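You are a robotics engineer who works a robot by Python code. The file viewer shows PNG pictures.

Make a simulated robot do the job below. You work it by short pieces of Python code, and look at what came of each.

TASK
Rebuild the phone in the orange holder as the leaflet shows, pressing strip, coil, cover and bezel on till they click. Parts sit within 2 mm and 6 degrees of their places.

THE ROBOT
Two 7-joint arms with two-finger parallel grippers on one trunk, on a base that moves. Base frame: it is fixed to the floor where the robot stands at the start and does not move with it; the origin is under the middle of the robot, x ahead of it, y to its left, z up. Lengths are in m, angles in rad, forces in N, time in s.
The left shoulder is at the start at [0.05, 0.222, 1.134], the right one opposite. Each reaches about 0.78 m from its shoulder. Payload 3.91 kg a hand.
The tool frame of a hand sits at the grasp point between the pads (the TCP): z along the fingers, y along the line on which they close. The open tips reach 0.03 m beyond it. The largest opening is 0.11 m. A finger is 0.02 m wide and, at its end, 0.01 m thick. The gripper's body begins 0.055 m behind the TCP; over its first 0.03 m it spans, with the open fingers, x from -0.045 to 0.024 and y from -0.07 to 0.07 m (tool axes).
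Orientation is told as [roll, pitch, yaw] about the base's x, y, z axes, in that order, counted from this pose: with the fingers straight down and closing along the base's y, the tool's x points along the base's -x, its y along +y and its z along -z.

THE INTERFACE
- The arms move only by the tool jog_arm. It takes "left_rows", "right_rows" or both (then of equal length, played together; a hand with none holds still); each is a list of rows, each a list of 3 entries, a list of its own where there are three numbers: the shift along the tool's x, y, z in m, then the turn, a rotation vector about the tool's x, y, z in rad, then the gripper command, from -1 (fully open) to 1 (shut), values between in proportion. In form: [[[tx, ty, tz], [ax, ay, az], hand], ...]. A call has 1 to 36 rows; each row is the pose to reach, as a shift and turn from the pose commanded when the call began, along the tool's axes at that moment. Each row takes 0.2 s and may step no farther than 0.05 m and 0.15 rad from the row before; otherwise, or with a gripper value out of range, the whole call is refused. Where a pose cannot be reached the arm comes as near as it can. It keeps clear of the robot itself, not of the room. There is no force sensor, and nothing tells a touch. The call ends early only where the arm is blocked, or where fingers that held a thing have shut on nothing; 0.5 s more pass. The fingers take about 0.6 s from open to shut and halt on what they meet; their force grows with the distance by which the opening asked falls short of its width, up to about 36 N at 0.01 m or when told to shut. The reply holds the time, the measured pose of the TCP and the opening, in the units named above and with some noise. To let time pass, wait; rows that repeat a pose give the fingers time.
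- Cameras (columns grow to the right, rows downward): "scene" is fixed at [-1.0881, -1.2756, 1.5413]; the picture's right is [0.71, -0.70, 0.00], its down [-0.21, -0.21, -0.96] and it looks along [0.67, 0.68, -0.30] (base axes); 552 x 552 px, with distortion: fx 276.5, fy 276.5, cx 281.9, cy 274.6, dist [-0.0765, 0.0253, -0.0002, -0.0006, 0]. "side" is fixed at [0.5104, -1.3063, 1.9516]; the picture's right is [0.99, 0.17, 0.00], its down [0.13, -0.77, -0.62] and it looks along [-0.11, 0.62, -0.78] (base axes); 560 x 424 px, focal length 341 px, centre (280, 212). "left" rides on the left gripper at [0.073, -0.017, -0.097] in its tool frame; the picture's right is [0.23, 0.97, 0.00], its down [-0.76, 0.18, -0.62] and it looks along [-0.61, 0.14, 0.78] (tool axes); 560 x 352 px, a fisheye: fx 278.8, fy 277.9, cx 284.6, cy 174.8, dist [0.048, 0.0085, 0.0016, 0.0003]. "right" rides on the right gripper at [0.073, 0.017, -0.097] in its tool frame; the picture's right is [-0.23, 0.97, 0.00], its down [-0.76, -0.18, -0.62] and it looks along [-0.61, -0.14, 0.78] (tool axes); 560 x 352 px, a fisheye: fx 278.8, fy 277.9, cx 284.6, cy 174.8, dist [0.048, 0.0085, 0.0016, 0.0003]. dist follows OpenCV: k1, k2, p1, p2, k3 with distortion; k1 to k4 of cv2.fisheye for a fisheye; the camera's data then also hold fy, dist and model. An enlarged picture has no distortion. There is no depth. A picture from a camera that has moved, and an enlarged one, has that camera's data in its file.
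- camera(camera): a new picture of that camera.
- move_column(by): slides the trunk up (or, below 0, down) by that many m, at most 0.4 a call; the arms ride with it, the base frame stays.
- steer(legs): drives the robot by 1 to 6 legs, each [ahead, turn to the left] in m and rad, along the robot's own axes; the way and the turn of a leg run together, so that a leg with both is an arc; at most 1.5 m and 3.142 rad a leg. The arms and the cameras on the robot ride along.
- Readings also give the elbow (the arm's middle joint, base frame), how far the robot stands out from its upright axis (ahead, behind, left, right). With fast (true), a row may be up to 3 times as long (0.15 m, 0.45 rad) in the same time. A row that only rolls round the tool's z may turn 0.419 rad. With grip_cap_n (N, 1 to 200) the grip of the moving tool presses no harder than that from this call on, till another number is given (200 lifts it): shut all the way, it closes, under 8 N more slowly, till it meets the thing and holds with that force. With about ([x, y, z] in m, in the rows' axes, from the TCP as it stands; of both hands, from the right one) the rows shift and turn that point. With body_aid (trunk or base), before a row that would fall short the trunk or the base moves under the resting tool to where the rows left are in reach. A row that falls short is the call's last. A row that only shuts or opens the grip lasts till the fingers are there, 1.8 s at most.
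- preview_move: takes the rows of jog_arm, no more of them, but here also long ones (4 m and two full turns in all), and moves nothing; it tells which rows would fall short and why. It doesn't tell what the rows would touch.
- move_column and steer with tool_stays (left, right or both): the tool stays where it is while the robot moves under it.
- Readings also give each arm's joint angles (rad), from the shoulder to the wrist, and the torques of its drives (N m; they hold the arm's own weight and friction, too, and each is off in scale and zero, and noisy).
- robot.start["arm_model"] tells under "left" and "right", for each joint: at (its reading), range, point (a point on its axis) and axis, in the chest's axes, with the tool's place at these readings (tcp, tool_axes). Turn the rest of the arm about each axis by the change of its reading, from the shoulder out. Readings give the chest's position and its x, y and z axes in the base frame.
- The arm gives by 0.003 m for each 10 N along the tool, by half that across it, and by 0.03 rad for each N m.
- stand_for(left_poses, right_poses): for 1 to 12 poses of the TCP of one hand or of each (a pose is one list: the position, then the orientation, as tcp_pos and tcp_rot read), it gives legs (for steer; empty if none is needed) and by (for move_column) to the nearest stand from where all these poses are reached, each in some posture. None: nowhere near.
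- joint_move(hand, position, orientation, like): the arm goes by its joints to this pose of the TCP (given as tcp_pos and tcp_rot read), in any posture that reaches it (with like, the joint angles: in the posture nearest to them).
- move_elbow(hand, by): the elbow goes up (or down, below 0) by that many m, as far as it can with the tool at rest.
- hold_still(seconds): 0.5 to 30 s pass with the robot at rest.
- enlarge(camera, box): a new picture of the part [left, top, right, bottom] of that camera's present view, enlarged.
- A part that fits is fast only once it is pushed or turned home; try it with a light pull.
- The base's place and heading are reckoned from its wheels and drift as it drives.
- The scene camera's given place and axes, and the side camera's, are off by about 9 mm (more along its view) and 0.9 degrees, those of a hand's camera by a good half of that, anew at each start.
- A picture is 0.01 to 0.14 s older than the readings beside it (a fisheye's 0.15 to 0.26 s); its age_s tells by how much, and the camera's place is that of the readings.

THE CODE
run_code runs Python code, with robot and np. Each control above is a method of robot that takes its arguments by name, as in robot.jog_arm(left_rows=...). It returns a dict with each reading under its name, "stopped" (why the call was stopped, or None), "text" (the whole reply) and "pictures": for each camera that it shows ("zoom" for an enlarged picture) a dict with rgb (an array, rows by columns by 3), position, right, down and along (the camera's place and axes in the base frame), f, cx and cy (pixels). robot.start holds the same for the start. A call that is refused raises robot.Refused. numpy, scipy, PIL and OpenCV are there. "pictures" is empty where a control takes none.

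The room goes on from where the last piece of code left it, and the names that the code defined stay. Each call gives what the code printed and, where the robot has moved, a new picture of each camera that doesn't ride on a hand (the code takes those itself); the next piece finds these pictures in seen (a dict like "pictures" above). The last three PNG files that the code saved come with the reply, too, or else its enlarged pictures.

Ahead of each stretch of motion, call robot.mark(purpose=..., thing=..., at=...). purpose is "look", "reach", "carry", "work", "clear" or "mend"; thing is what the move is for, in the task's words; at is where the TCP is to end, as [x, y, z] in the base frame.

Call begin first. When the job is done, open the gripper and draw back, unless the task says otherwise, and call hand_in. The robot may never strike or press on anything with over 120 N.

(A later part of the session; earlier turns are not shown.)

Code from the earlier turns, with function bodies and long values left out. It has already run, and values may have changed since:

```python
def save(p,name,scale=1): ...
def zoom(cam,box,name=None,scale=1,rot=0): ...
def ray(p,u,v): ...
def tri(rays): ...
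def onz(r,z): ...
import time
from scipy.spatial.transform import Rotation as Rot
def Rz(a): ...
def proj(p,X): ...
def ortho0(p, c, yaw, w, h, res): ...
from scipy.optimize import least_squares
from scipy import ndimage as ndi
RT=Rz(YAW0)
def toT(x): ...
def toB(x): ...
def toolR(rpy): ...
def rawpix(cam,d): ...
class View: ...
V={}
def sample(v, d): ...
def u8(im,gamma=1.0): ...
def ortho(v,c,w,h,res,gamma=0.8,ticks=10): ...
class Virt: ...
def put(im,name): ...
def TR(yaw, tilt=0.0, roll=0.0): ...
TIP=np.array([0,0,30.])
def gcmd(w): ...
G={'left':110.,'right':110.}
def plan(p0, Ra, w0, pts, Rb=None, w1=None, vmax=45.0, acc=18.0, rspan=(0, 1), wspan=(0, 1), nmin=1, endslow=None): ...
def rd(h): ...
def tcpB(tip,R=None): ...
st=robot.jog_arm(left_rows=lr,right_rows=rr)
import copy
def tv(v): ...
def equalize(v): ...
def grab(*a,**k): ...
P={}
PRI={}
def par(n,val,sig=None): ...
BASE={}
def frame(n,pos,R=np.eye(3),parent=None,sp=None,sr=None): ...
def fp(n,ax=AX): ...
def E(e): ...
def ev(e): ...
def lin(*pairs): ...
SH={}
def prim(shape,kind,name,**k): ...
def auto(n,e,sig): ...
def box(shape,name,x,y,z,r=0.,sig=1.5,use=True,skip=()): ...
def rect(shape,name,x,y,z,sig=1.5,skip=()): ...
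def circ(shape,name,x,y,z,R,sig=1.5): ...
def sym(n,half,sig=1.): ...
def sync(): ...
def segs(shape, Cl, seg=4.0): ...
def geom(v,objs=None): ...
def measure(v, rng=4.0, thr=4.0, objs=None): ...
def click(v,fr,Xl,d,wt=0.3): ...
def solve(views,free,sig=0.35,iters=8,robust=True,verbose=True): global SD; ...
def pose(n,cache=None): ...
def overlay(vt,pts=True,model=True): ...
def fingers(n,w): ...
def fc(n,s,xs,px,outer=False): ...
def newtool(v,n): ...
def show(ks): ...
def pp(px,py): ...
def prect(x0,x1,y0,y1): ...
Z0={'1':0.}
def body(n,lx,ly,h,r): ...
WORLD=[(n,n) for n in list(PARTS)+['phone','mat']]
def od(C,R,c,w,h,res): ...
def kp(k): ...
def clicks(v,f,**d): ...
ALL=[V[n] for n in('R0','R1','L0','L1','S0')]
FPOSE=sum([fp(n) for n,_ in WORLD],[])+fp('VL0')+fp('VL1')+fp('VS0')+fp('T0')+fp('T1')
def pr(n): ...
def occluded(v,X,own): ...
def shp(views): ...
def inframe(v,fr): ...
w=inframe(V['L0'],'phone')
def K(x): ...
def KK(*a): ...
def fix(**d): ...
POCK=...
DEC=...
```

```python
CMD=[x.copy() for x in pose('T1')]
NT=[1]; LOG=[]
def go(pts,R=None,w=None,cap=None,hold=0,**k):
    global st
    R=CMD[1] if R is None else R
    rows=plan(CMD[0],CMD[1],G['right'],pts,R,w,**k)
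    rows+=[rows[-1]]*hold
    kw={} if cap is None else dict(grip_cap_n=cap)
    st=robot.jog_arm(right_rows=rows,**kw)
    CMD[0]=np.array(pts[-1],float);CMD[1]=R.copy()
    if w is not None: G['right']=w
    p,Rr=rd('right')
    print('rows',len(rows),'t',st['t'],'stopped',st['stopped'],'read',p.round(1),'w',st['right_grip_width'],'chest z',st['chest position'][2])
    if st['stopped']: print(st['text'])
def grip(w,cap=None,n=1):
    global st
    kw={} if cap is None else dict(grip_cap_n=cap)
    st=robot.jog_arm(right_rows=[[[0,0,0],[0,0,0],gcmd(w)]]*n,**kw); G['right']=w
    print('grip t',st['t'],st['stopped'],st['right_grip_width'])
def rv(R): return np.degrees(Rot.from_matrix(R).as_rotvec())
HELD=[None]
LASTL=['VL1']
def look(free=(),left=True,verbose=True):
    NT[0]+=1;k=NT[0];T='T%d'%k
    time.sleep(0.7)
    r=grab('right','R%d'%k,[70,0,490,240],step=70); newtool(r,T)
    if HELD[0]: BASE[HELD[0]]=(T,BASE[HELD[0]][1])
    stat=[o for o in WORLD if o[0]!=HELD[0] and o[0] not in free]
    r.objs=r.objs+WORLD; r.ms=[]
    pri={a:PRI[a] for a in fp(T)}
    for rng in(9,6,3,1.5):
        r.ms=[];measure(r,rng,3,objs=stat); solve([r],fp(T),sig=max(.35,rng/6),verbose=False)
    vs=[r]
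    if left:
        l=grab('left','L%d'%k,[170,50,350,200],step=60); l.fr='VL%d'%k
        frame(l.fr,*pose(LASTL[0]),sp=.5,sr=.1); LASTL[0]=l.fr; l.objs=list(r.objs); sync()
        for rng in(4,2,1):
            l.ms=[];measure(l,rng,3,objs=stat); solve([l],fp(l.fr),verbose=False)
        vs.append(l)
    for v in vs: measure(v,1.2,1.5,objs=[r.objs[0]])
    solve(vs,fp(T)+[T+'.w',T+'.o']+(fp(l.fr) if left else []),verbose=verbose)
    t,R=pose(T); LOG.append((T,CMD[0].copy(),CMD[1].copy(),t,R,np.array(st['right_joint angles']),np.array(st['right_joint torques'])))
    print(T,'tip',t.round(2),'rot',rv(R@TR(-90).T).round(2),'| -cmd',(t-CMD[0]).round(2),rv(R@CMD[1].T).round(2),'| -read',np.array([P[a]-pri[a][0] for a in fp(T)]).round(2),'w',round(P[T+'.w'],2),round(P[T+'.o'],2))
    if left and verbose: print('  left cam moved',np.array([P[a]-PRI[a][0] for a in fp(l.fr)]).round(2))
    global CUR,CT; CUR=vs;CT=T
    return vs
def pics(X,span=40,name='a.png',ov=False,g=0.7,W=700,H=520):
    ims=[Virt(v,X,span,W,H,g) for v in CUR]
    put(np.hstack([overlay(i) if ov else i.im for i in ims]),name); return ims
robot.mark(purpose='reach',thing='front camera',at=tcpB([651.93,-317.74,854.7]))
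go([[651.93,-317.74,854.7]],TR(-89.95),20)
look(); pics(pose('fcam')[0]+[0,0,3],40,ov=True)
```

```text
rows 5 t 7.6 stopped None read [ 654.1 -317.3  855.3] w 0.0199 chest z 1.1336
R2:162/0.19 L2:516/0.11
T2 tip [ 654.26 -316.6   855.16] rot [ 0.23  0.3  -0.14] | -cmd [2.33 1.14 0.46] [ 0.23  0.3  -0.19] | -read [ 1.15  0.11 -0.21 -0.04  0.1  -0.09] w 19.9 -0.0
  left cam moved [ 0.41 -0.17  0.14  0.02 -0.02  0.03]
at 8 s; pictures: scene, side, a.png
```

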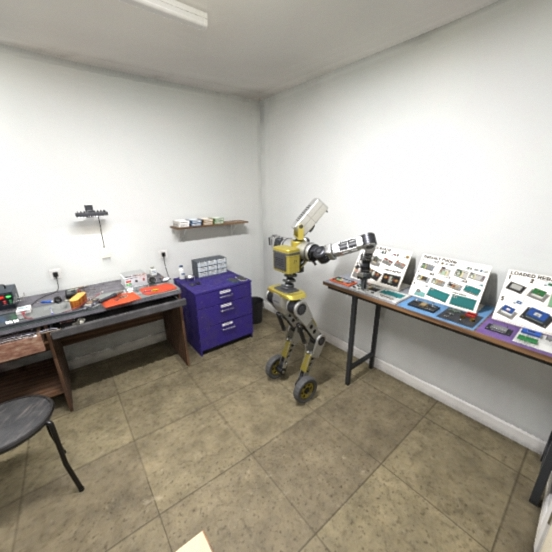

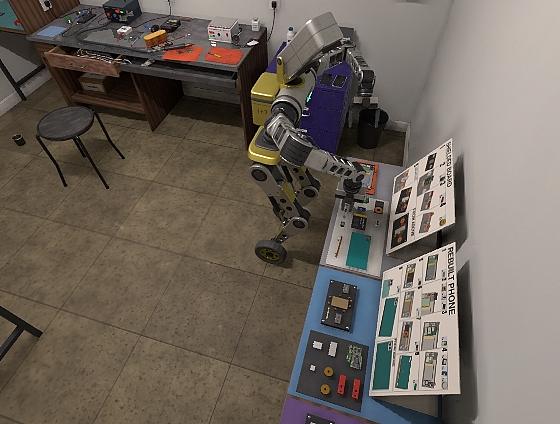

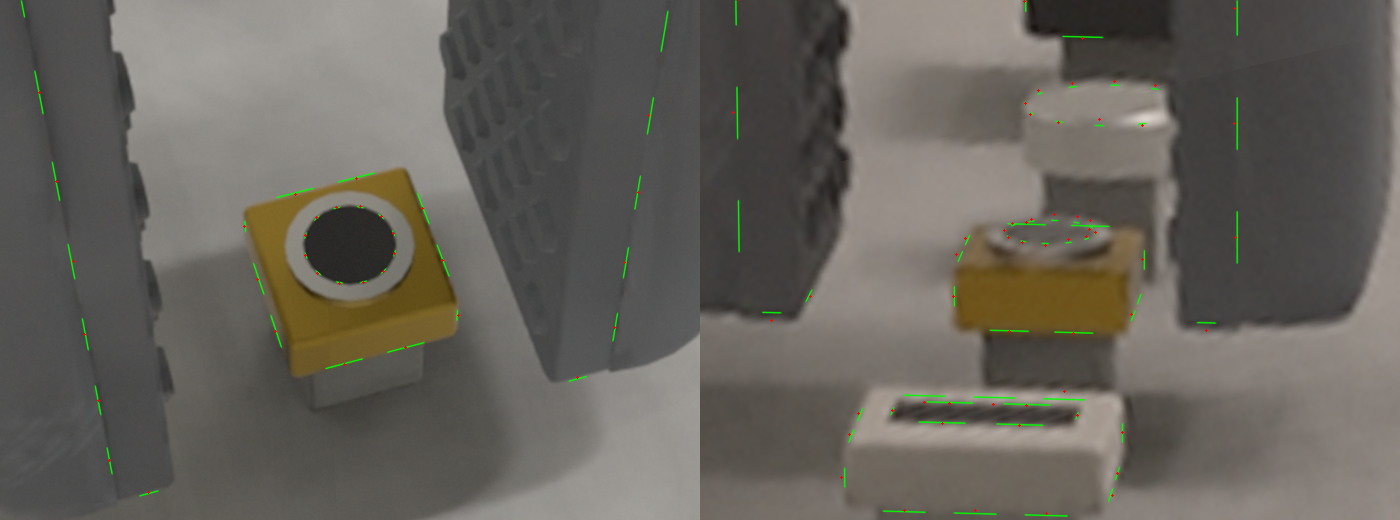

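```python
ALL+=CUR
def vfree(vs):
    o=[]
    for v in vs: o+=fp(v.tool) if v.cam=='right' else fp(v.fr)
    return o
def boostf(v):
    for m in v.ms:
        if m['shape'].startswith('fing') and m['q']['kind']=='box': m['wt']=3.
for rng in(1.5,1.0):
    for v in ALL:
        measure(v,rng*(0.4 if v.cam=='side' else 1),2.5); boostf(v)
    solve(ALL,FPOSE+vfree(ALL)+shp(ALL)+fp('HE'))
for n in('fcam','ear','rcam','phone','T1','T2'): pr(n)
for n in('VL2','T0','T1','T2'): print(n,np.array([P[k]-PRI[k][0] for k in fp(n)]).round(2))
print(pose('VL2')[0]-pose('VL1')[0])
show(fp('HE'));show([k for k in shp(ALL) if k.startswith(('w.','f.','T','fcam'))])
for v in ALL:
    print(v.name,[(m['q']['name'],m['lab'],round(m['e'],2)) for m in v.ms if m['shape'].startswith('fing') and m['q']['kind']=='box'])
print(st['text'])
```

```text
R0:545/0.12 R1:269/0.09 L0:573/0.08 L1:567/0.11 S0:607/0.08 R2:161/0.11 L2:528/0.10
R0:544/0.12 R1:269/0.08 L0:583/0.08 L1:558/0.10 S0:583/0.07 R2:160/0.11 L2:522/0.10
fcam [ 651.54 -317.61  853.04] [-0.01 -0.    0.26]
ear [ 651.26 -281.68  852.98] [ 0.03 -0.    0.48]
rcam [ 650.87 -239.74  853.1 ] [ 0.04 -0.    0.45]
phone [697.63 -99.49 854.9 ] [ 0.08 -0.03  0.49]
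T1 [ 654.26 -317.02  926.15] [179.99   0.38  90.14]
T2 [ 653.8  -316.67  855.09] [-179.72   -0.19   89.89]
VL2 [-0.03 -0.05  0.32  0.01 -0.01  0.03]
T0 [-0.37  0.26  0.33 -0.   -0.02 -0.09]
T1 [-0.29 -0.29 -0.54  0.01 -0.01  0.13]
T2 [ 0.69  0.03 -0.28 -0.07  0.07 -0.06]
[ 0.4396 -0.2356  0.0629]
{'HE.x': (71.05, 0.1), 'HE.y': (18.5, 0.07), 'HE.z': (-120.46, 0.09), 'HE.rx': (-0.34, 0.03), 'HE.ry': (0.21, 0.04), 'HE.rz': (0.61, 0.02)}
{'T0.o': (0.0, 0.02), 'T0.w': (110.19, 0.06), 'T1.o': (0.0, 0.02), 'T1.w': (25.87, 0.05), 'T2.o': (-0.0, 0.02), 'T2.w': (19.85, 0.06), 'f.a': (9.8, 0.05), 'f.g': (0.67, 0.05), 'f.t': (3.51, 0.04), 'fcam.h': (3.78, 0.11), 'fcam.hx': (4.99, 0.02), 'fcam.hy': (5.0, 0.03), 'fcam:lens.R': (2.6, 0.01), 'fcam:lens.z': (4.69, 0.07), 'w.h': (5.27, 0.05), 'w.xo': (37.72, 0.05), 'w.yo': (77.78, 0.07)}
R0 [('pad1', 'x1z1', np.float64(0.08)), ('pad-1', 'y1z1', np.float64(0.03)), ('pad-1', 'y1z1', np.float64(0.01)), ('pad-1', 'y1z1', np.float64(-0.02)), ('pad-1', 'x1z1', np.float64(0.03))]
R1 [('pad1', 'x1z1', np.float64(-0.03)), ('pad-1', 'x1z1', np.float64(-0.02))]
L0 []
L1 [('pad1', 'x1z1', np.float64(0.1)), ('pad-1', 'x1z1', np.float64(-0.03))]
S0 []
R2 [('pad1', 'x1z1', np.float64(-0.45)), ('pad-1', 'x1z1', np.float64(-0.41))]
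L2 [('pad1', 'y0z1', np.float64(-0.1)), ('pad1', 'x1z1', np.float64(0.3)), ('pad-1', 'x1z1', np.float64(0.26))]
t: 7.6
left_tcp_pos: [0.6466, 0.0521, 0.9821]
left_tcp_rot: [0.003, -0.7, -1.425]
left_grip_width: 0.1098
left_joint angles: [1.344, 1.168, -1.346, 2.332, 1.63, -0.953, -0.18]
left_joint torques: [9.03, 1.09, 6.73, 1.8, 0.14, 0.88, -0.01]
left_elbow: [0.5247, 0.4409, 1.1082]
right_tcp_pos: [0.6144, -0.3889, 0.8853]
right_tcp_rot: [-0.004, 0.005, -1.685]
right_grip_width: 0.0199
right_joint angles: [-0.78, 2.171, 0.337, 2.019, -1.365, 0.93, -0.874]
right_joint torques: [11.84, 5.64, 3.02, -1.2, -0.09, -0.14, 0.01]
right_elbow: [0.4094, -0.5043, 1.2447]
right joints allow a turn about the tool's z of: [4.014, -2.094]
trunk travel left (down, up): [-0.376, 0.107]
robot x, y, heading: [0.2863, -0.0176, -0.123]
stands out: [0.43, 0.293, 0.55, 0.539]
chest position: [0.2843, -0.0184, 1.1336]
chest axes: [[0.992, -0.1259, 0.0], [0.1259, 0.992, 0.0], [0.0, 0.0, 1.0]]
at 8 s; pictures: none, as the robot has not moved
```

```python
def nudge(p,R=None,**k):
    t,Ra=pose(CT)
    Rn=CMD[1] if R is None else R@Ra.T@CMD[1]
    print('nudge',(np.asarray(p)-t).round(2),rv(Rn@CMD[1].T).round(2))
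    go([CMD[0]+np.asarray(p)-t],Rn,**k)
def gpose(n,dz,dx=0,dy=0):
    t,R=pose(n); yaw=np.degrees(np.arctan2(R[1,0],R[0,0]))
    return t+Rz(np.radians(yaw))@np.array([dx,dy,dz]),TR(-90+yaw)
nudge(*gpose('fcam',1.8))
look(); print(gpose('fcam',1.8)[0]); pics(pose('fcam')[0]+[0,0,3],40)
```

```text
nudge [-2.26 -0.94 -0.25] [-0.19 -0.28  0.38]
rows 1 t 8.1 stopped None read [ 651.5 -319.2  854.8] w 0.0199 chest z 1.1336
R3:72/0.41 L3:522/0.10
T3 tip [ 651.32 -318.47  856.56] rot [-0.22 -0.23  0.08] | -cmd [1.65 0.21 2.11] [-0.03  0.05 -0.35] | -read [ 0.49  0.11  1.57 -0.19 -0.15  0.01] w 19.88 -0.02
  left cam moved [ 0.01 -0.07 -0.07 -0.    0.01  0.  ]
[ 651.5367 -317.6127  854.8387]
at 8 s; pictures: scene, side, a.png
```

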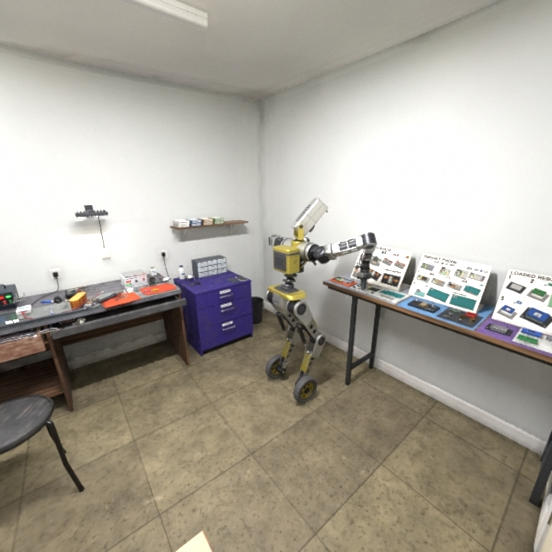

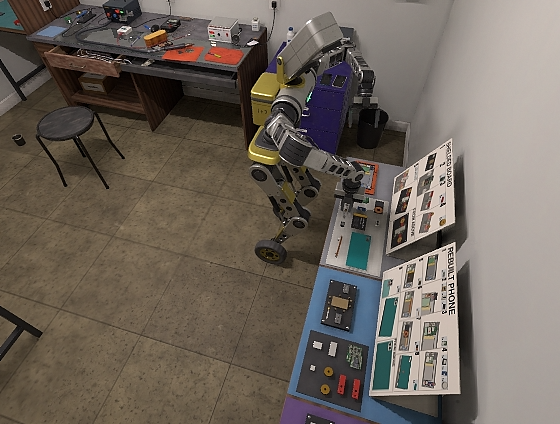

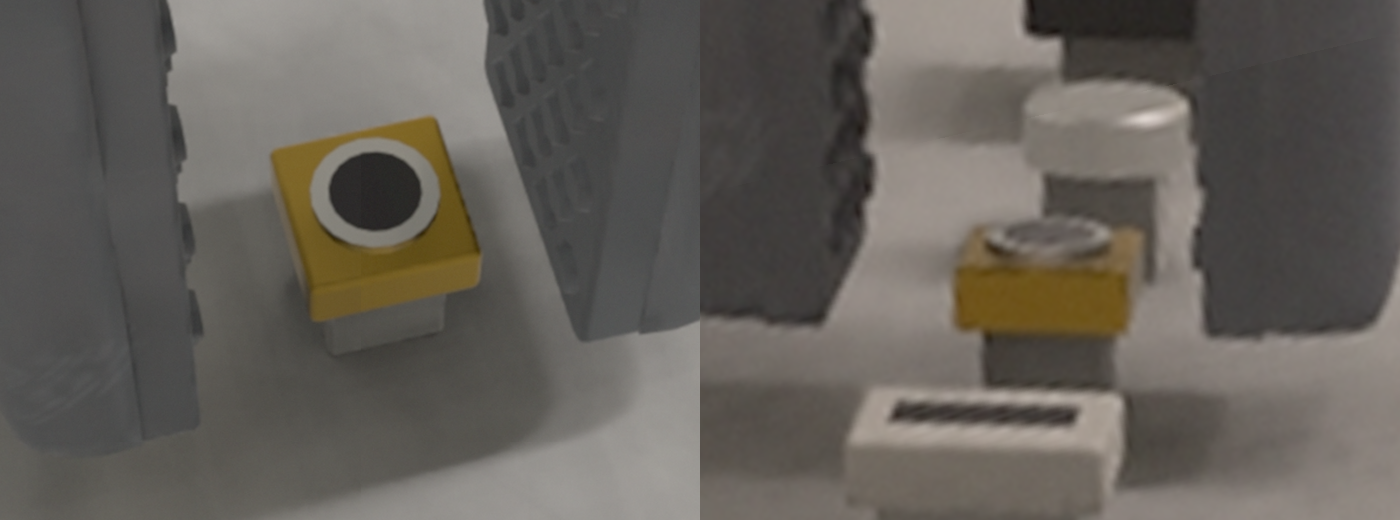

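```python
RNG=np.random.default_rng(0)
def coarse(views,keys,sig,objs=None,rng=22.,verbose=False):
    Gs=[];Js=[];stp=0.2; s=np.arange(-int(rng/stp),int(rng/stp)+1)*stp; a=np.linspace(-1,1,7)
    for v in views:
        sync(); ms=geom(v,objs)
        if not ms: continue
        X=np.array([m['Xw']+m['n']*m['D']*1e-3*s[:,None,None]+m['Tw']*m['hl']*a[None,:,None] for m in ms])
        I=sample(v,(X-v.C)@v.R).mean(2); ok=~np.isnan(I).any((1,2)); ms=[m for m,o in zip(ms,ok) if o]; I=I[ok]
        if not ms: continue
        g=np.linalg.norm(ndi.gaussian_filter1d(I,2,axis=1,order=1),axis=2)/stp
        pk=np.zeros_like(g); c=(g[:,1:-1]>g[:,:-2])&(g[:,1:-1]>=g[:,2:])&(g[:,1:-1]>2.5); pk[:,1:-1]=c*(g[:,1:-1]/(g[:,1:-1]+15))
        def loc():
            c={};C,R=pose(v.fr,c); return np.array([R.T@(pose(m['fr'],c)[0]+pose(m['fr'],c)[1]@x-C) for m,x in zip(ms,Xl)])
        Xl=[np.array([ev(e) for e in m['X']]) for m in ms]; n=np.array([m['n']@v.R/m['D']*1e3 for m in ms]); X0=loc(); J=[]
        for k in keys:
            P[k]+=0.01; J.append(((loc()-X0)*n).sum(1)/0.01); P[k]-=0.01
        Gs.append(pk);Js.append(np.array(J).T)
    pk=np.vstack(Gs);J=np.vstack(Js);sig=np.array(sig,float);ii=np.arange(len(pk))
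    def score(x,F):
        o=np.clip(np.round((x@J.T-s[0])/stp).astype(int),0,len(s)-1); return F[ii,o].sum(1)-0.15*((x/sig)**2).sum(1)
    x=RNG.normal(size=(30000,len(keys)))*sig
    Cov=np.linalg.inv(J.T@J/len(J)+np.diag(1/sig**2)); Lc=np.linalg.cholesky(Cov)
    for bl in(1.6,1.2,1.0,.8,.6,.5,.4,.35):
        kk=np.arange(-30,31); F=np.max([np.roll(pk,k,1)*np.exp(-.5*(k*stp/bl)**2) for k in kk if abs(k*stp)<3*bl],0)
        sc=score(x,F); top=x[np.argsort(-sc)[:150]]; best=top[0]; bs=sc.max()
        x=np.vstack([top,np.repeat(top,30,0)+RNG.normal(size=(4500,len(keys)))@Lc.T*bl*.35])
    for k,d in zip(keys,best): P[k]+=d
    sync()
    if verbose: print('coarse',best.round(2),round(bs,1),len(pk))
def fitlook(vs,free=(),verbose=True):
    r=vs[0];T=r.tool
    stat=[o for o in WORLD if o[0]!=HELD[0] and o[0] not in free]
    for a in fp(T): P[a]=PRI[a][0]
    coarse([r],fp(T),[.9,.9,.9,.12,.12,.12],stat)
    for rng in(1.5,1.1):
        r.ms=[];measure(r,rng,2.5,objs=stat); solve([r],fp(T),verbose=False)
    for l in vs[1:]:
        coarse([l],fp(l.fr),[.5,.5,.5,.06,.06,.06],stat,rng=10)
        for rng in(1.3,1):
            l.ms=[];measure(l,rng,3,objs=stat); solve([l],fp(l.fr),verbose=False)
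    for v in vs: measure(v,1.2,1.5,objs=[r.objs[0]]); boostf(v)
    solve(vs,vfree(vs)+[T+'.w',T+'.o'],verbose=verbose)
    t,R=pose(T)
    LOG[:]=[x for x in LOG if x[0]!=T]; LOG.append((T,CMD[0].copy(),CMD[1].copy(),t,R,np.array(st['right_joint angles']),np.array(st['right_joint torques'])))
    print(T,'tip',t.round(2),'sd',np.array([SD[k] for k in fp(T)[:3]]).round(2),'rot',rv(R@TR(-90).T).round(2),'| -cmd',(t-CMD[0]).round(2),rv(R@CMD[1].T).round(2),'| -read',np.array([P[a]-PRI[a][0] for a in fp(T)]).round(2),'w',round(P[T+'.w'],2),round(P[T+'.o'],2))
def look(free=(),left=True,verbose=True):
    NT[0]+=1;k=NT[0];T='T%d'%k
    time.sleep(0.7)
    r=grab('right','R%d'%k,[70,0,490,240],step=70); newtool(r,T)
    if HELD[0]: BASE[HELD[0]]=(T,BASE[HELD[0]][1])
    r.objs=r.objs+WORLD; r.ms=[]; vs=[r]
    if left:
        l=grab('left','L%d'%k,[170,50,350,200],step=60); l.fr='VL%d'%k
        frame(l.fr,*pose(LASTL[0]),sp=.5,sr=.1); LASTL[0]=l.fr; l.objs=list(r.objs); sync(); vs.append(l)
    global CUR,CT; CUR=vs;CT=T
    fitlook(vs,free,verbose)
    for n in('R%d'%(k-14),'L%d'%(k-14)):
        if n in V and V[n] not in ALL: V[n].tiles=[]; del V[n]
    return vs
fitlook(CUR); print(gpose('fcam',1.8)[0]); pics(pose('fcam')[0]+[0,0,3],40,ov=True)
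```

```text
R3:157/0.12 L3:524/0.11
T3 tip [ 653.21 -316.68  854.38] sd [0.01 0.01 0.03] rot [ 0.02  0.07 -0.1 ] | -cmd [ 3.54  2.   -0.07] [ 0.22  0.35 -0.53] | -read [ 2.38  1.91 -0.61  0.06  0.15 -0.17] w 19.89 -0.03
[ 651.5367 -317.6127  854.8387]
at 8 s; pictures: a.png
```

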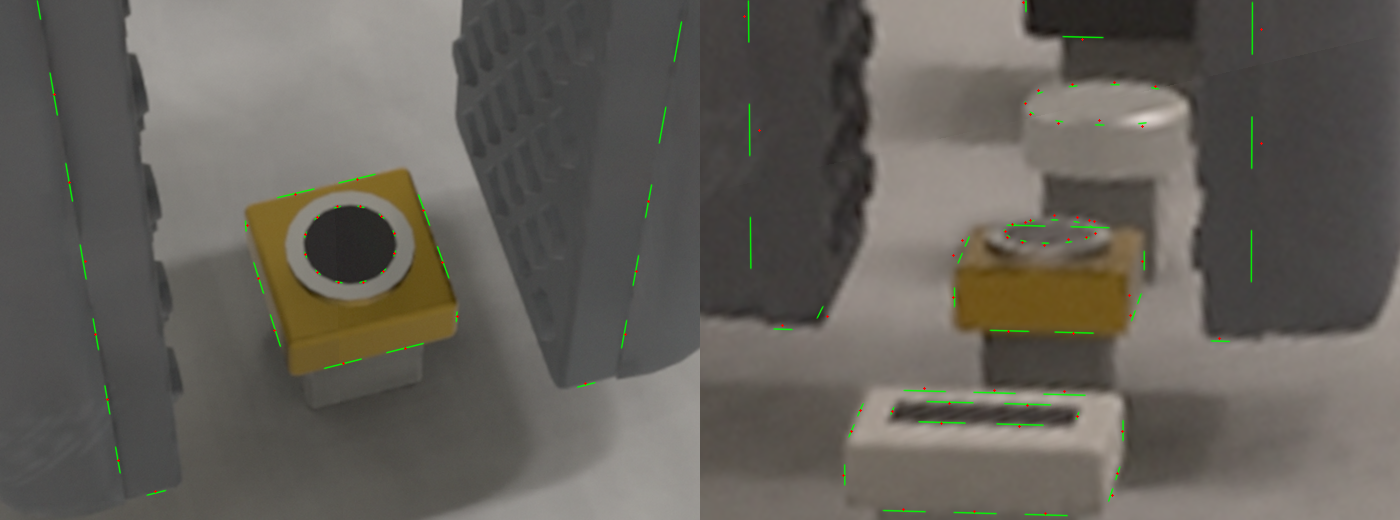

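```python
def wait(s=0.5):
    global st
    st=robot.hold_still(seconds=s); print('wait t',st['t'],rd('right')[0].round(1),st['right_grip_width'])
wait()
look(); print(gpose('fcam',1.8)[0]); pics(pose('fcam')[0]+[0,0,3],40,ov=True)
print([v.tiles[0]['age_s'] for v in CUR])
for v in CUR:
    print(v.name,[(m['q']['name'],m['lab'],round(float(m['e']),2)) for m in v.ms if m['shape'].startswith('fing') and m['q']['kind']=='box'])
```

```text
wait t 8.6 [ 651.9 -319.2  854.9] 0.0199
R4:150/0.14 L4:535/0.11
T4 tip [ 651.22 -317.29  854.36] sd [0.01 0.01 0.03] rot [-0.09 -0.1  -0.1 ] | -cmd [ 1.55  1.39 -0.09] [ 0.1   0.17 -0.52] | -read [ 0.02  1.2  -0.76 -0.09 -0.02 -0.14] w 19.88 -0.02
[ 651.5367 -317.6127  854.8387]
[0.241, 0.179]
R4 [('pad1', 'x1z1', -0.61), ('pad-1', 'x1z1', -0.46)]
L4 [('pad1', 'y0z1', -0.72), ('pad1', 'x1z1', -0.52), ('pad-1', 'x1z1', -0.49)]
at 9 s; pictures: scene, side, a.png
```

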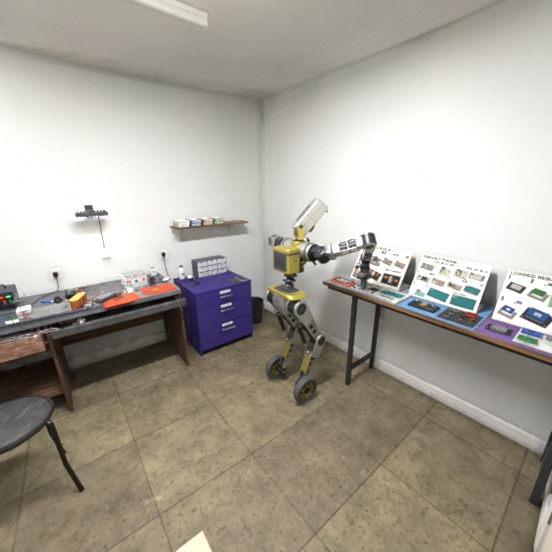

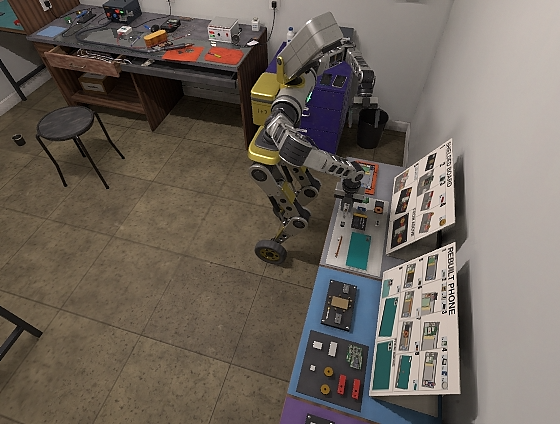

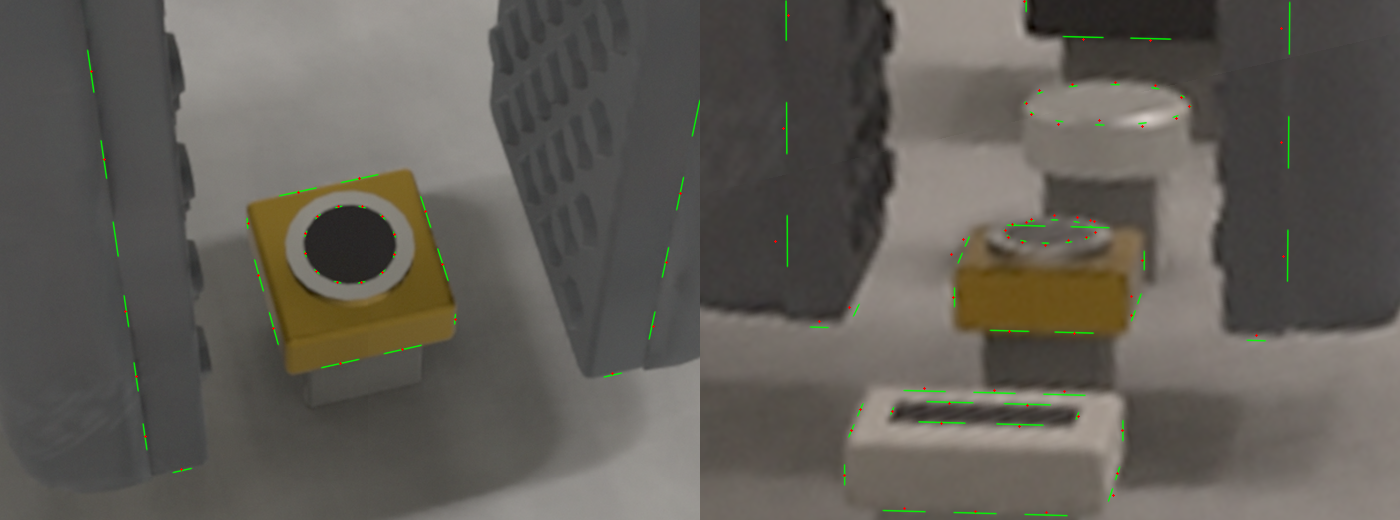

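```python
ALL+=CUR
NOF={'L1','L2'}
for T in('T0','T1','T2'):
    for k in fp(T): PRI[k]=(PRI[k][0],PRI[k][1]*2)
def nof(v):
    if v.name in NOF: v.ms=[m for m in v.ms if not m['shape'].startswith('fing')]
for rng in(1.5,1.0):
    for v in ALL:
        measure(v,rng*(0.4 if v.cam=='side' else 1),2.5); boostf(v); nof(v)
    solve(ALL,FPOSE+vfree(ALL)+shp(ALL)+fp('HE'))
for n in('fcam','ear','rcam','phone','T4'): pr(n)
for n in('T0','T1','T2','T4'): print(n,np.array([P[k]-PRI[k][0] for k in fp(n)]).round(2))
show(fp('HE'));show([k for k in shp(ALL) if k.startswith(('w.','f.','T','fcam'))])
for v in ALL:
    print(v.name,[(m['q']['name'],m['lab'],round(float(m['e']),2)) for m in v.ms if m['shape'].startswith('fing') and m['q']['kind']=='box'])
```

```text
R0:545/0.12 R1:269/0.09 L0:573/0.08 L1:550/0.11 S0:607/0.08 R2:161/0.08 L2:516/0.10 R4:149/0.11 L4:540/0.10
R0:544/0.12 R1:267/0.08 L0:572/0.08 L1:542/0.10 S0:589/0.07 R2:160/0.07 L2:509/0.10 R4:149/0.09 L4:532/0.10
fcam [ 651.66 -318.25  852.9 ] [-0.04 -0.01  0.34]
ear [ 651.38 -282.3   852.83] [ 0.05 -0.02  0.41]
rcam [ 650.98 -240.33  852.95] [ 0.04 -0.01  0.42]
phone [697.75 -99.97 854.7 ] [ 0.06 -0.05  0.5 ]
T4 [ 651.36 -317.74  854.65] [179.9    0.04  89.93]
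T0 [-0.51 -0.24  0.87 -0.05  0.08 -0.08]
T1 [-0.13 -0.7  -0.16  0.08  0.02  0.14]
T2 [ 0.85 -0.4   0.06 -0.01  0.11 -0.04]
T4 [ 0.16  0.75 -0.48 -0.04 -0.02 -0.12]
{'HE.x': (71.07, 0.1), 'HE.y': (18.45, 0.06), 'HE.z': (-120.01, 0.1), 'HE.rx': (-0.37, 0.03), 'HE.ry': (0.12, 0.04), 'HE.rz': (0.62, 0.02)}
{'T0.o': (0.01, 0.02), 'T0.w': (110.07, 0.06), 'T1.o': (0.01, 0.02), 'T1.w': (25.9, 0.05), 'T2.o': (-0.01, 0.02), 'T2.w': (19.92, 0.05), 'T4.o': (-0.01, 0.02), 'T4.w': (19.91, 0.05), 'f.a': (9.81, 0.05), 'f.g': (0.52, 0.05), 'f.t': (3.62, 0.04), 'fcam.h': (3.86, 0.09), 'fcam.hx': (5.0, 0.01), 'fcam.hy': (4.98, 0.03), 'fcam:lens.R': (2.61, 0.01), 'fcam:lens.z': (4.74, 0.06), 'w.h': (5.27, 0.05), 'w.xo': (37.72, 0.05), 'w.yo': (77.83, 0.06)}
R0 [('pad1', 'x1z1', 0.1), ('pad-1', 'y1z1', 0.0), ('pad-1', 'y1z1', 0.01), ('pad-1', 'y1z1', 0.01), ('pad-1', 'x1z1', 0.22)]
R1 [('pad1', 'x1z1', 0.08), ('pad-1', 'x1z1', 0.12)]
L0 []
L1 []
S0 []
R2 [('pad1', 'x1z1', -0.33), ('pad-1', 'x1z1', -0.26)]
L2 []
R4 [('pad1', 'x1z1', -0.5), ('pad-1', 'x1z1', -0.31)]
L4 [('pad1', 'y0z1', -0.6), ('pad1', 'x1z1', 0.06), ('pad-1', 'x1z1', 0.07)]
at 9 s; pictures: none, as the robot has not moved
```

```python
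def attach(n):
    t,R=pose(n);tt,Rt=pose(CT); p=Rt.T@(t-tt); p[1]=0
    frame(n,p,Rt.T@R,parent=CT,sp=.7,sr=[2,3,2] if n!='motor' else [2,3,.01]); HELD[0]=n
def detach(n):
    t,R=pose(n); frame(n,t,R,sp=1,sr=3); HELD[0]=None
def fitpart(n,sig=(.4,.4,.4,1,1,1),vs=None,rough=True):
    vs=vs or CUR
    if rough: coarse(vs,fp(n),sig,[(n,n)])
    for rng in(1.6,1.1):
        for v in vs: measure(v,rng if v.cam=='right' else rng*.7,2.5,objs=[(n,n)])
        solve(vs,fp(n),verbose=False)
    e=[[abs(m['e']) for m in v.ms if m['fr']==n] for v in vs]
    t,R=pose(n);tt,Rt=pose(CT);tp,Rp=pose('phone')
    print(n,[(len(x),round(float(np.median(x or [0])),2)) for x in e],'sd',np.array([SD[k] for k in fp(n)]).round(2))
    if HELD[0]==n: print('  in hand',(Rt.T@(t-tt)).round(2),'rot(world axes)',rv(TR(-90)@Rt.T@R).round(2))
    q=Rp.T@(t-tp)
    if n in GOAL and np.linalg.norm(q-GOAL[n])<45: print('  from goal',(q-GOAL[n]).round(2),'rot',rv(Rp.T@R).round(2))
    else: print('  world',t.round(2),rv(R).round(2))
GOAL={n:np.array([x,y,0.]) for n,(x,y,a,b) in POCK.items()}
grip(0,cap=5)
attach('fcam'); look(); fitpart('fcam'); pics(pose('fcam')[0]+[0,0,3],32,ov=False)
```

```text
grip t 9.8 None 0.0091
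R5:119/0.12 L5:511/0.10
T5 tip [ 651.03 -317.36  854.68] sd [0.01 0.01 0.04] rot [-0.04 -0.15  0.39] | -cmd [1.36 1.32 0.23] [ 0.15  0.13 -0.04] | -read [ 0.61 -0.32  0.77  0.01  0.08 -0.15] w 9.17 0.01
fcam [(10, 0.05), (15, 0.17)] sd [0.08 0.1  0.07 1.17 0.68 1.42]
  in hand [-1.1   0.1   1.76] rot(world axes) [-0.51  0.28 -0.86]
  world [ 651.14 -318.46  852.92] [-0.55  0.12 -0.47]
at 10 s; pictures: scene, side, a.png
```

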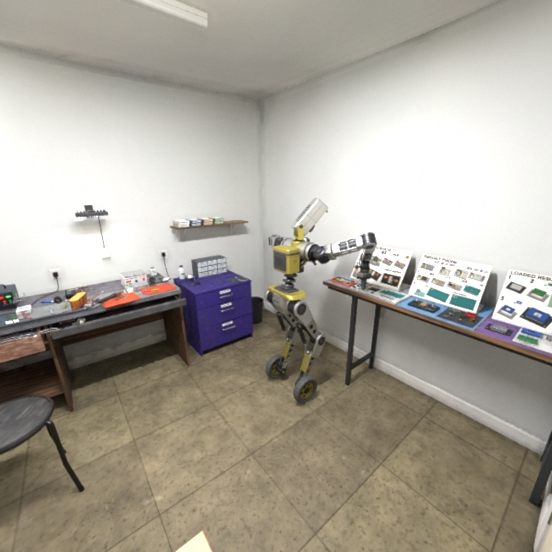

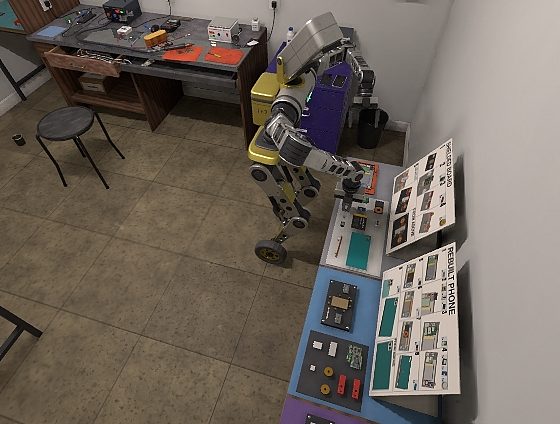

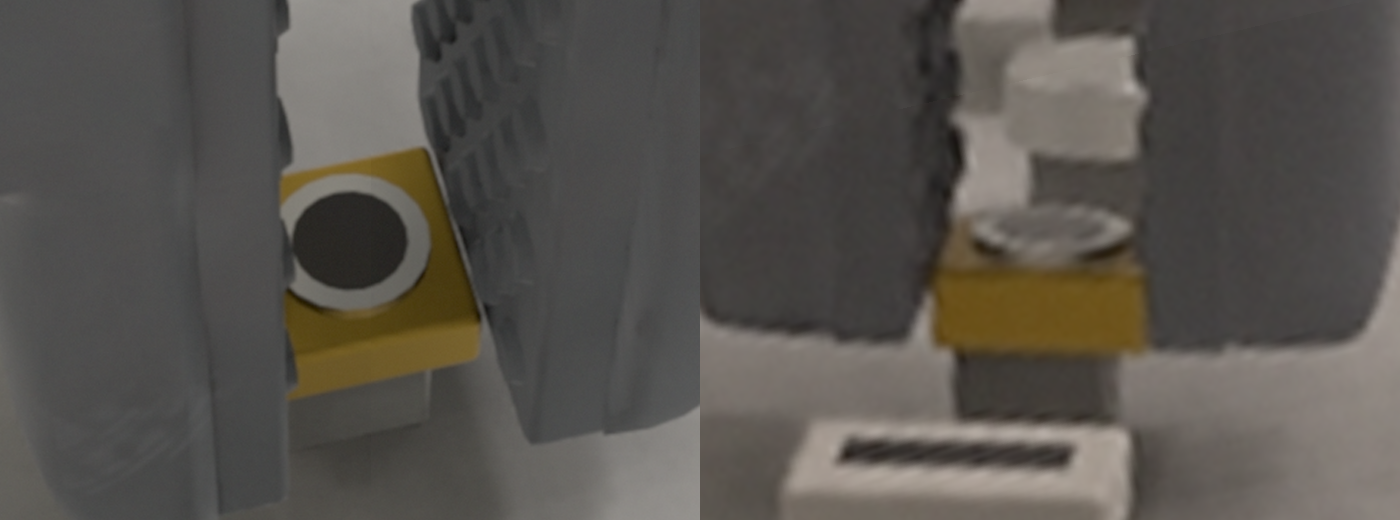

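```python
OFF=[pose(CT)[0]-CMD[0], pose(CT)[1]@CMD[1].T]
def setoff(): OFF[0]=pose(CT)[0]-CMD[0]; OFF[1]=pose(CT)[1]@CMD[1].T
def goto(pts,R=None,**k):
    go([np.asarray(p,float)-OFF[0] for p in pts],None if R is None else OFF[1].T@R,**k)
def here(): return CMD[0]+OFF[0]
def up(p,z): return np.array([p[0],p[1],z])
def ppose(n,tipz,dyaw=0.):
    # tool pose that puts the held part over its goal with the fingertips tipz above the phone's floor
    tp,Rp=pose('phone'); yaw=np.degrees(np.arctan2(Rp[1,0],Rp[0,0])); R=TR(-90+yaw+dyaw)
    q=np.array([P[n+'.x'],P[n+'.y'],P[n+'.z']])
    p=tp+Rp@GOAL[n]; z=(tp+Rp@np.array([GOAL[n][0],GOAL[n][1],tipz]))[2]
    return up(p-R@q,z),R
p,R=ppose('fcam',8.5)
robot.mark(purpose='carry',thing='front camera',at=tcpB(ppose('fcam',5.8)[0]))
goto([up(here(),895),up(p,895),p],R,hold=3)
look(); fitpart('fcam'); pics(pose('fcam')[0],50,ov=True)
```

```text
rows 15 t 12.0 stopped None read [ 683.5 -119.4  896.8] w 0.0091 chest z 1.1338
R6:186/0.23 L6:454/0.11
T6 tip [ 683.26 -119.02  896.35] sd [0.02 0.02 0.03] rot [-0.12 -0.18  0.35] | -cmd [ -6.42 -86.77  33.32] [ 0.04 -0.06 -0.18] | -read [ 0.15 -0.31 -0.43 -0.26  0.13 -0.  ] w 8.99 0.01
fcam [(10, 0.05), (12, 0.25)] sd [0.07 0.09 0.06 1.1  0.61 1.39]
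  in hand [-0.9   0.19  1.39] rot(world axes) [-0.43  0.37 -0.4 ]
  world [ 683.46 -119.92  894.97] [-0.55  0.19 -0.05]
at 12 s; pictures: scene, side, a.png
```

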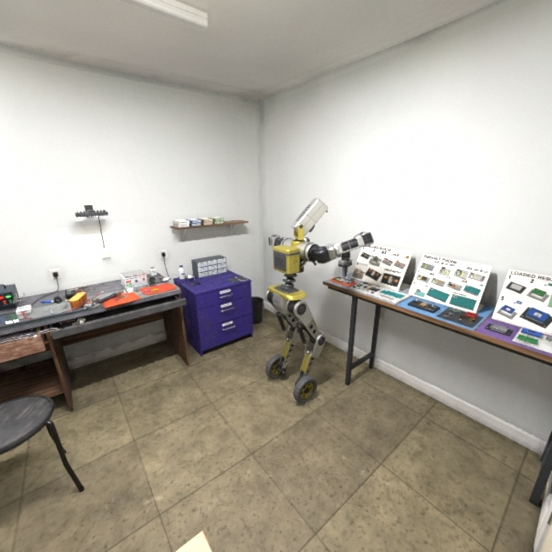

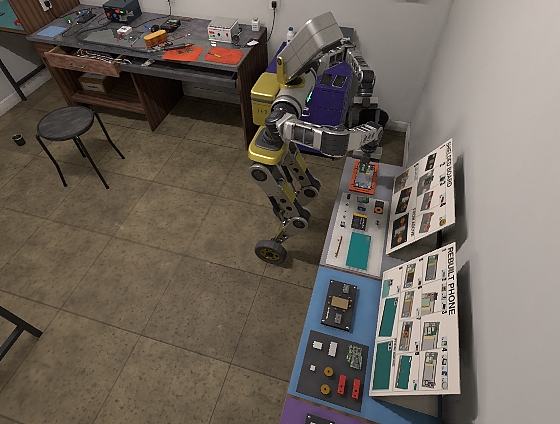

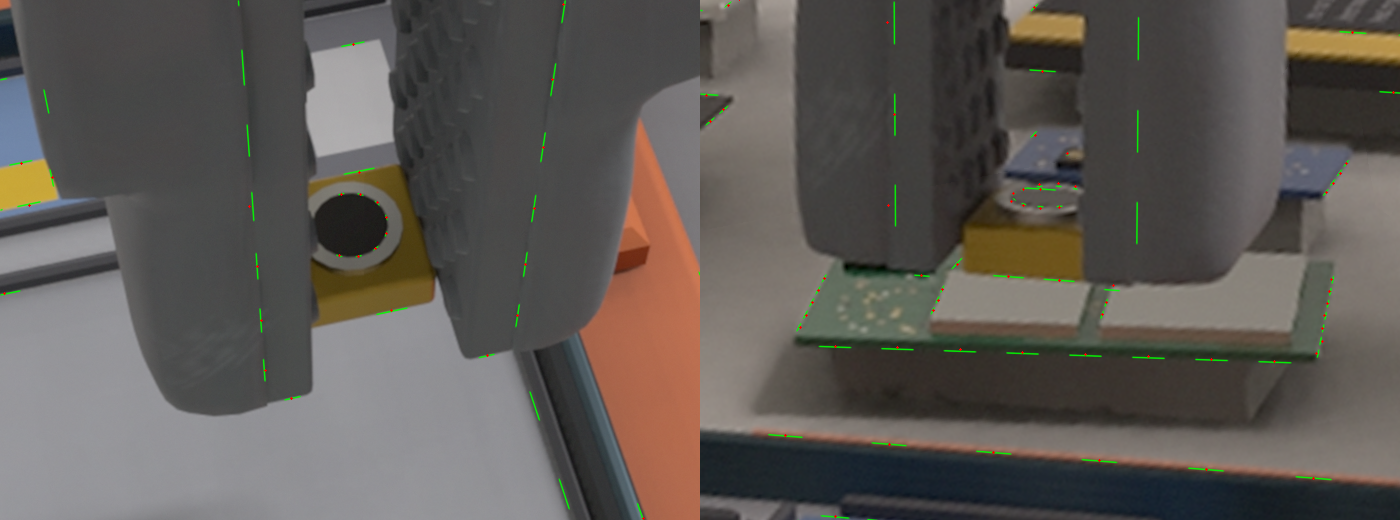

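```python
print(st['text'])
zoom('side',[250,40,410,200],'a.png',2); zoom('scene',[270,190,390,300],'b.png',1.5)
```

```text
t: 12.0
left_tcp_pos: [0.6467, 0.0521, 0.982]
left_tcp_rot: [0.003, -0.7, -1.425]
left_grip_width: 0.1098
left_joint angles: [1.344, 1.168, -1.346, 2.332, 1.63, -0.951, -0.18]
left_joint torques: [8.85, 1.32, 6.86, 1.72, 0.16, 0.81, 0.03]
left_elbow: [0.5257, 0.4415, 1.1091]
right_tcp_pos: [0.6656, -0.1955, 0.9268]
right_tcp_rot: [0.004, 0.002, -1.677]
right_grip_width: 0.0091
right_joint angles: [-1.161, 2.562, 1.018, 1.946, -1.353, 1.157, -0.365]
right_joint torques: [16.66, 0.37, 3.59, -1.2, -0.06, -0.16, -0.02]
right_elbow: [0.5251, -0.4256, 1.2274]
right hand out of reach, approached as far as the arm can: row 8 (row 8: joint 1, 2 at its end (1 is at the shoulder); short by 0.02 m and 0.0 rad)
right joints allow a turn about the tool's z of: [3.316, -2.618]
trunk travel left (down, up): [-0.376, 0.107]
robot x, y, heading: [0.2863, -0.0176, -0.123]
stands out: [0.457, 0.293, 0.55, 0.44]
chest position: [0.2844, -0.0184, 1.1338]
chest axes: [[0.992, -0.1259, 0.0], [0.1259, 0.992, 0.0001], [0.0, -0.0001, 1.0]]
at 12 s; pictures: a.png, b.png
```

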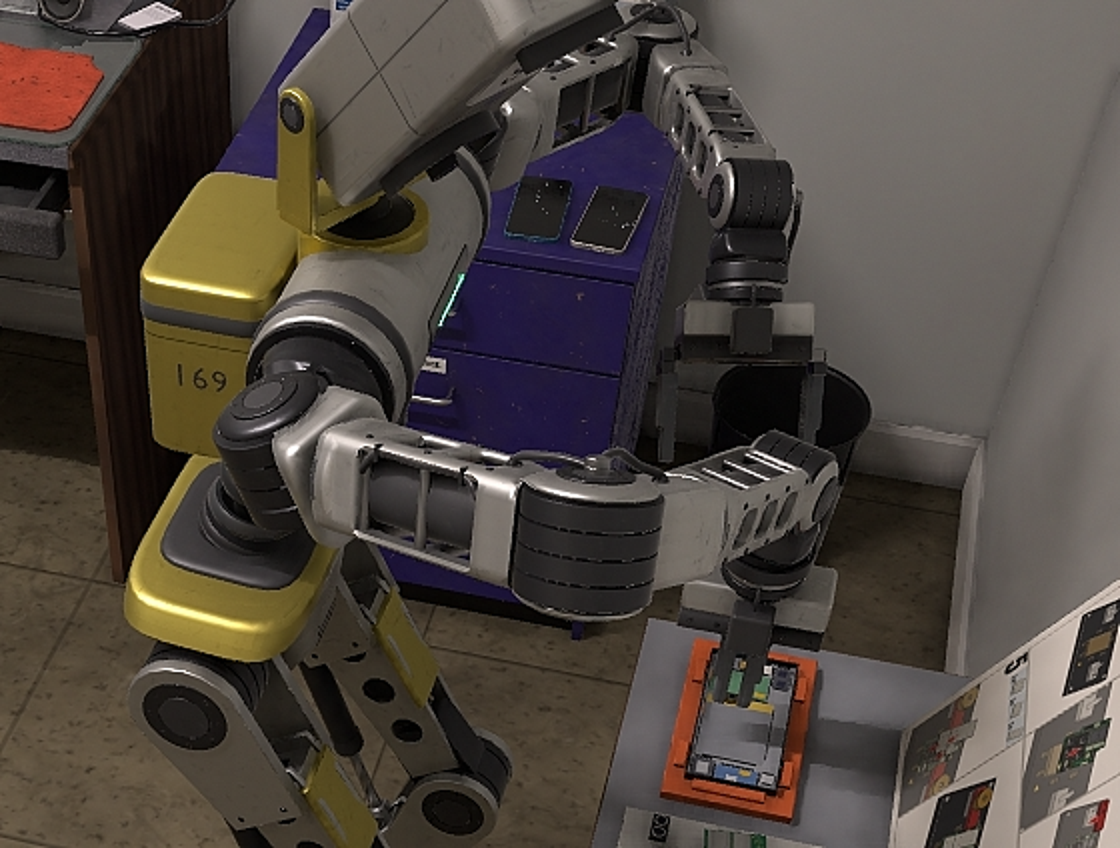

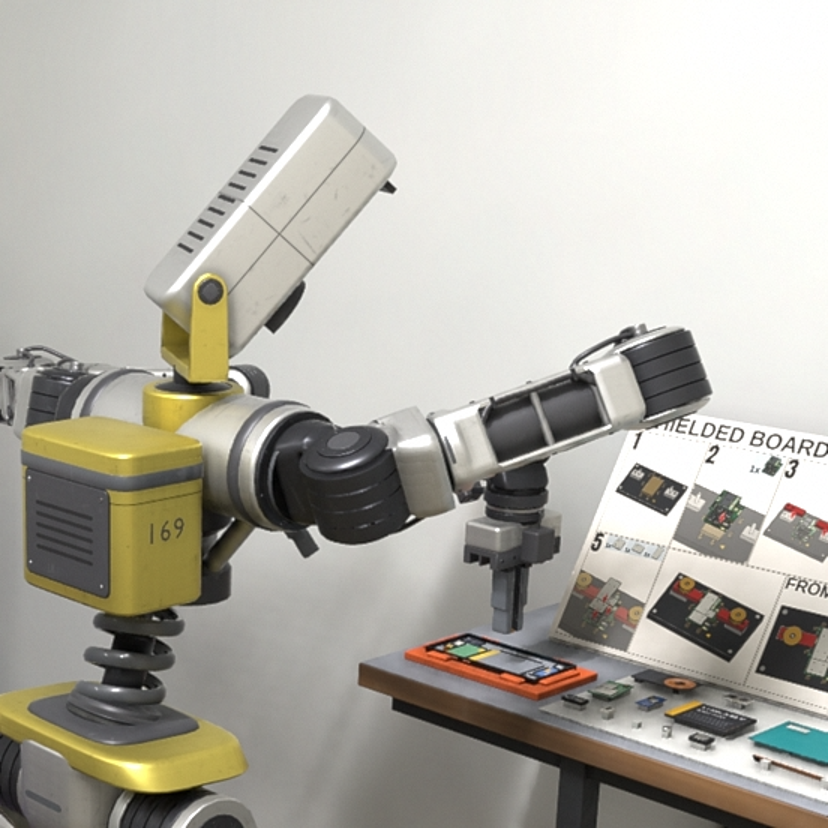

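```python
AM=robot.start['arm_model']['right']
def fk(q,full=False):
    T=np.eye(4);pts=[];axs=[]
    for i in range(7):
        a=np.array(AM['axis'][i]);a=a/np.linalg.norm(a);p=np.array(AM['point'][i]);R=Rot.from_rotvec(a*(q[i]-AM['at'][i])).as_matrix()
        pts.append(T[:3,:3]@p+T[:3,3]);axs.append(T[:3,:3]@a)
        M=np.eye(4);M[:3,:3]=R;M[:3,3]=p-R@p;T=T@M
    Rc=np.array(st['chest axes']).T;c=np.array(st['chest position'])
    R=RT.T@Rc@T[:3,:3]@np.array(AM['tool_axes']).T; p=toT(c+Rc@(T[:3,:3]@np.array(AM['tcp'])+T[:3,3]))+R@TIP
    if full: return p,R,[toT(c+Rc@x) for x in pts],[RT.T@Rc@a for a in axs]
    return p,R
q0=np.array(st['right_joint angles']);print(fk(q0)[0],rd('right')[0])
def ik(p,R,q,ez=None):
    def f(x):
        a,B,pts,_=fk(x,True); return np.r_[a-p,rv(B@R.T)*3,(x-q)*0.5,0 if ez is None else (pts[3][2]-ez)*.1]
    return least_squares(f,q).x
qa=ik(np.array([683,-119,950.]),TR(-90),q0); print(qa)
for tgt in([691,-31,940.],):
  for ez in(1200,1130):
    qb=ik(np.array(tgt),TR(-89.5),np.array([1.9,.4,-2,1.8,-1.35,1.3,-.3]),ez); print(qb)
    for s in np.linspace(0,1,9):
        a,B=fk(qa+(qb-qa)*s); print('  ',a.round(),rv(B@TR(-90).T).round())
CMD[0],CMD[1]=rd('right')
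print(robot.preview_move(right_rows=plan(CMD[0],CMD[1],0,[[691,-31,890]],TR(-89.5)))['text'])
print(robot.preview_move(right_rows=plan(CMD[0],CMD[1],0,[[680,-119,960]],TR(-89.5)))['text'])
```

```text
[ 683.7205 -118.4342  896.6681] [ 683.4714 -119.4129  896.8003]
[-1.0644  2.5394  1.0851  1.938  -1.2359  1.2686 -0.4021]
[ 1.8208  0.3761 -1.7774  1.7695 -1.3629  1.4172 -0.24  ]
   [ 683. -119.  950.] [ 0. -0. -0.]
   [ 714. -272.  995.] [ -3.  -7. -24.]
   [ 691. -376. 1003.] [  3.  -9. -43.]
   [ 668. -400.  966.] [ 15.  -5. -55.]
   [ 676. -346.  922.] [ 27.   3. -55.]
   [ 698. -239.  908.] [ 35.  10. -45.]
   [ 703. -125.  921.] [ 33.  14. -28.]
   [690. -47. 934.] [ 20.  10. -11.]
   [691. -31. 940.] [0. 0. 1.]
[ 1.5503  0.3884 -1.4609  1.7695 -1.5692  1.6747 -0.2131]
   [ 683. -119.  950.] [ 0. -0. -0.]
   [ 714. -271.  993.] [ -5.  -7. -22.]
   [ 689. -379. 1003.] [ -1.  -8. -42.]
   [ 659. -416.  967.] [  8.  -4. -54.]
   [ 658. -379.  917.] [ 18.   3. -55.]
   [ 680. -287.  890.] [ 25.  10. -47.]
   [ 697. -177.  896.] [ 25.  13. -32.]
   [696. -83. 919.] [ 17.  10. -15.]
   [691. -31. 940.] [0. 0. 1.]
right hand would fall short: row 1, 2, 3, 4, 5, 6 (row 1: joint 1, 2 at its end (1 is at the shoulder); short by 0.006 m and 0.0 rad; another posture of the arm reaches the last pose; with body_aid the robot looks for a place from which the rows are in reach)
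every row is in reach
at 12 s; pictures: scene, side
```

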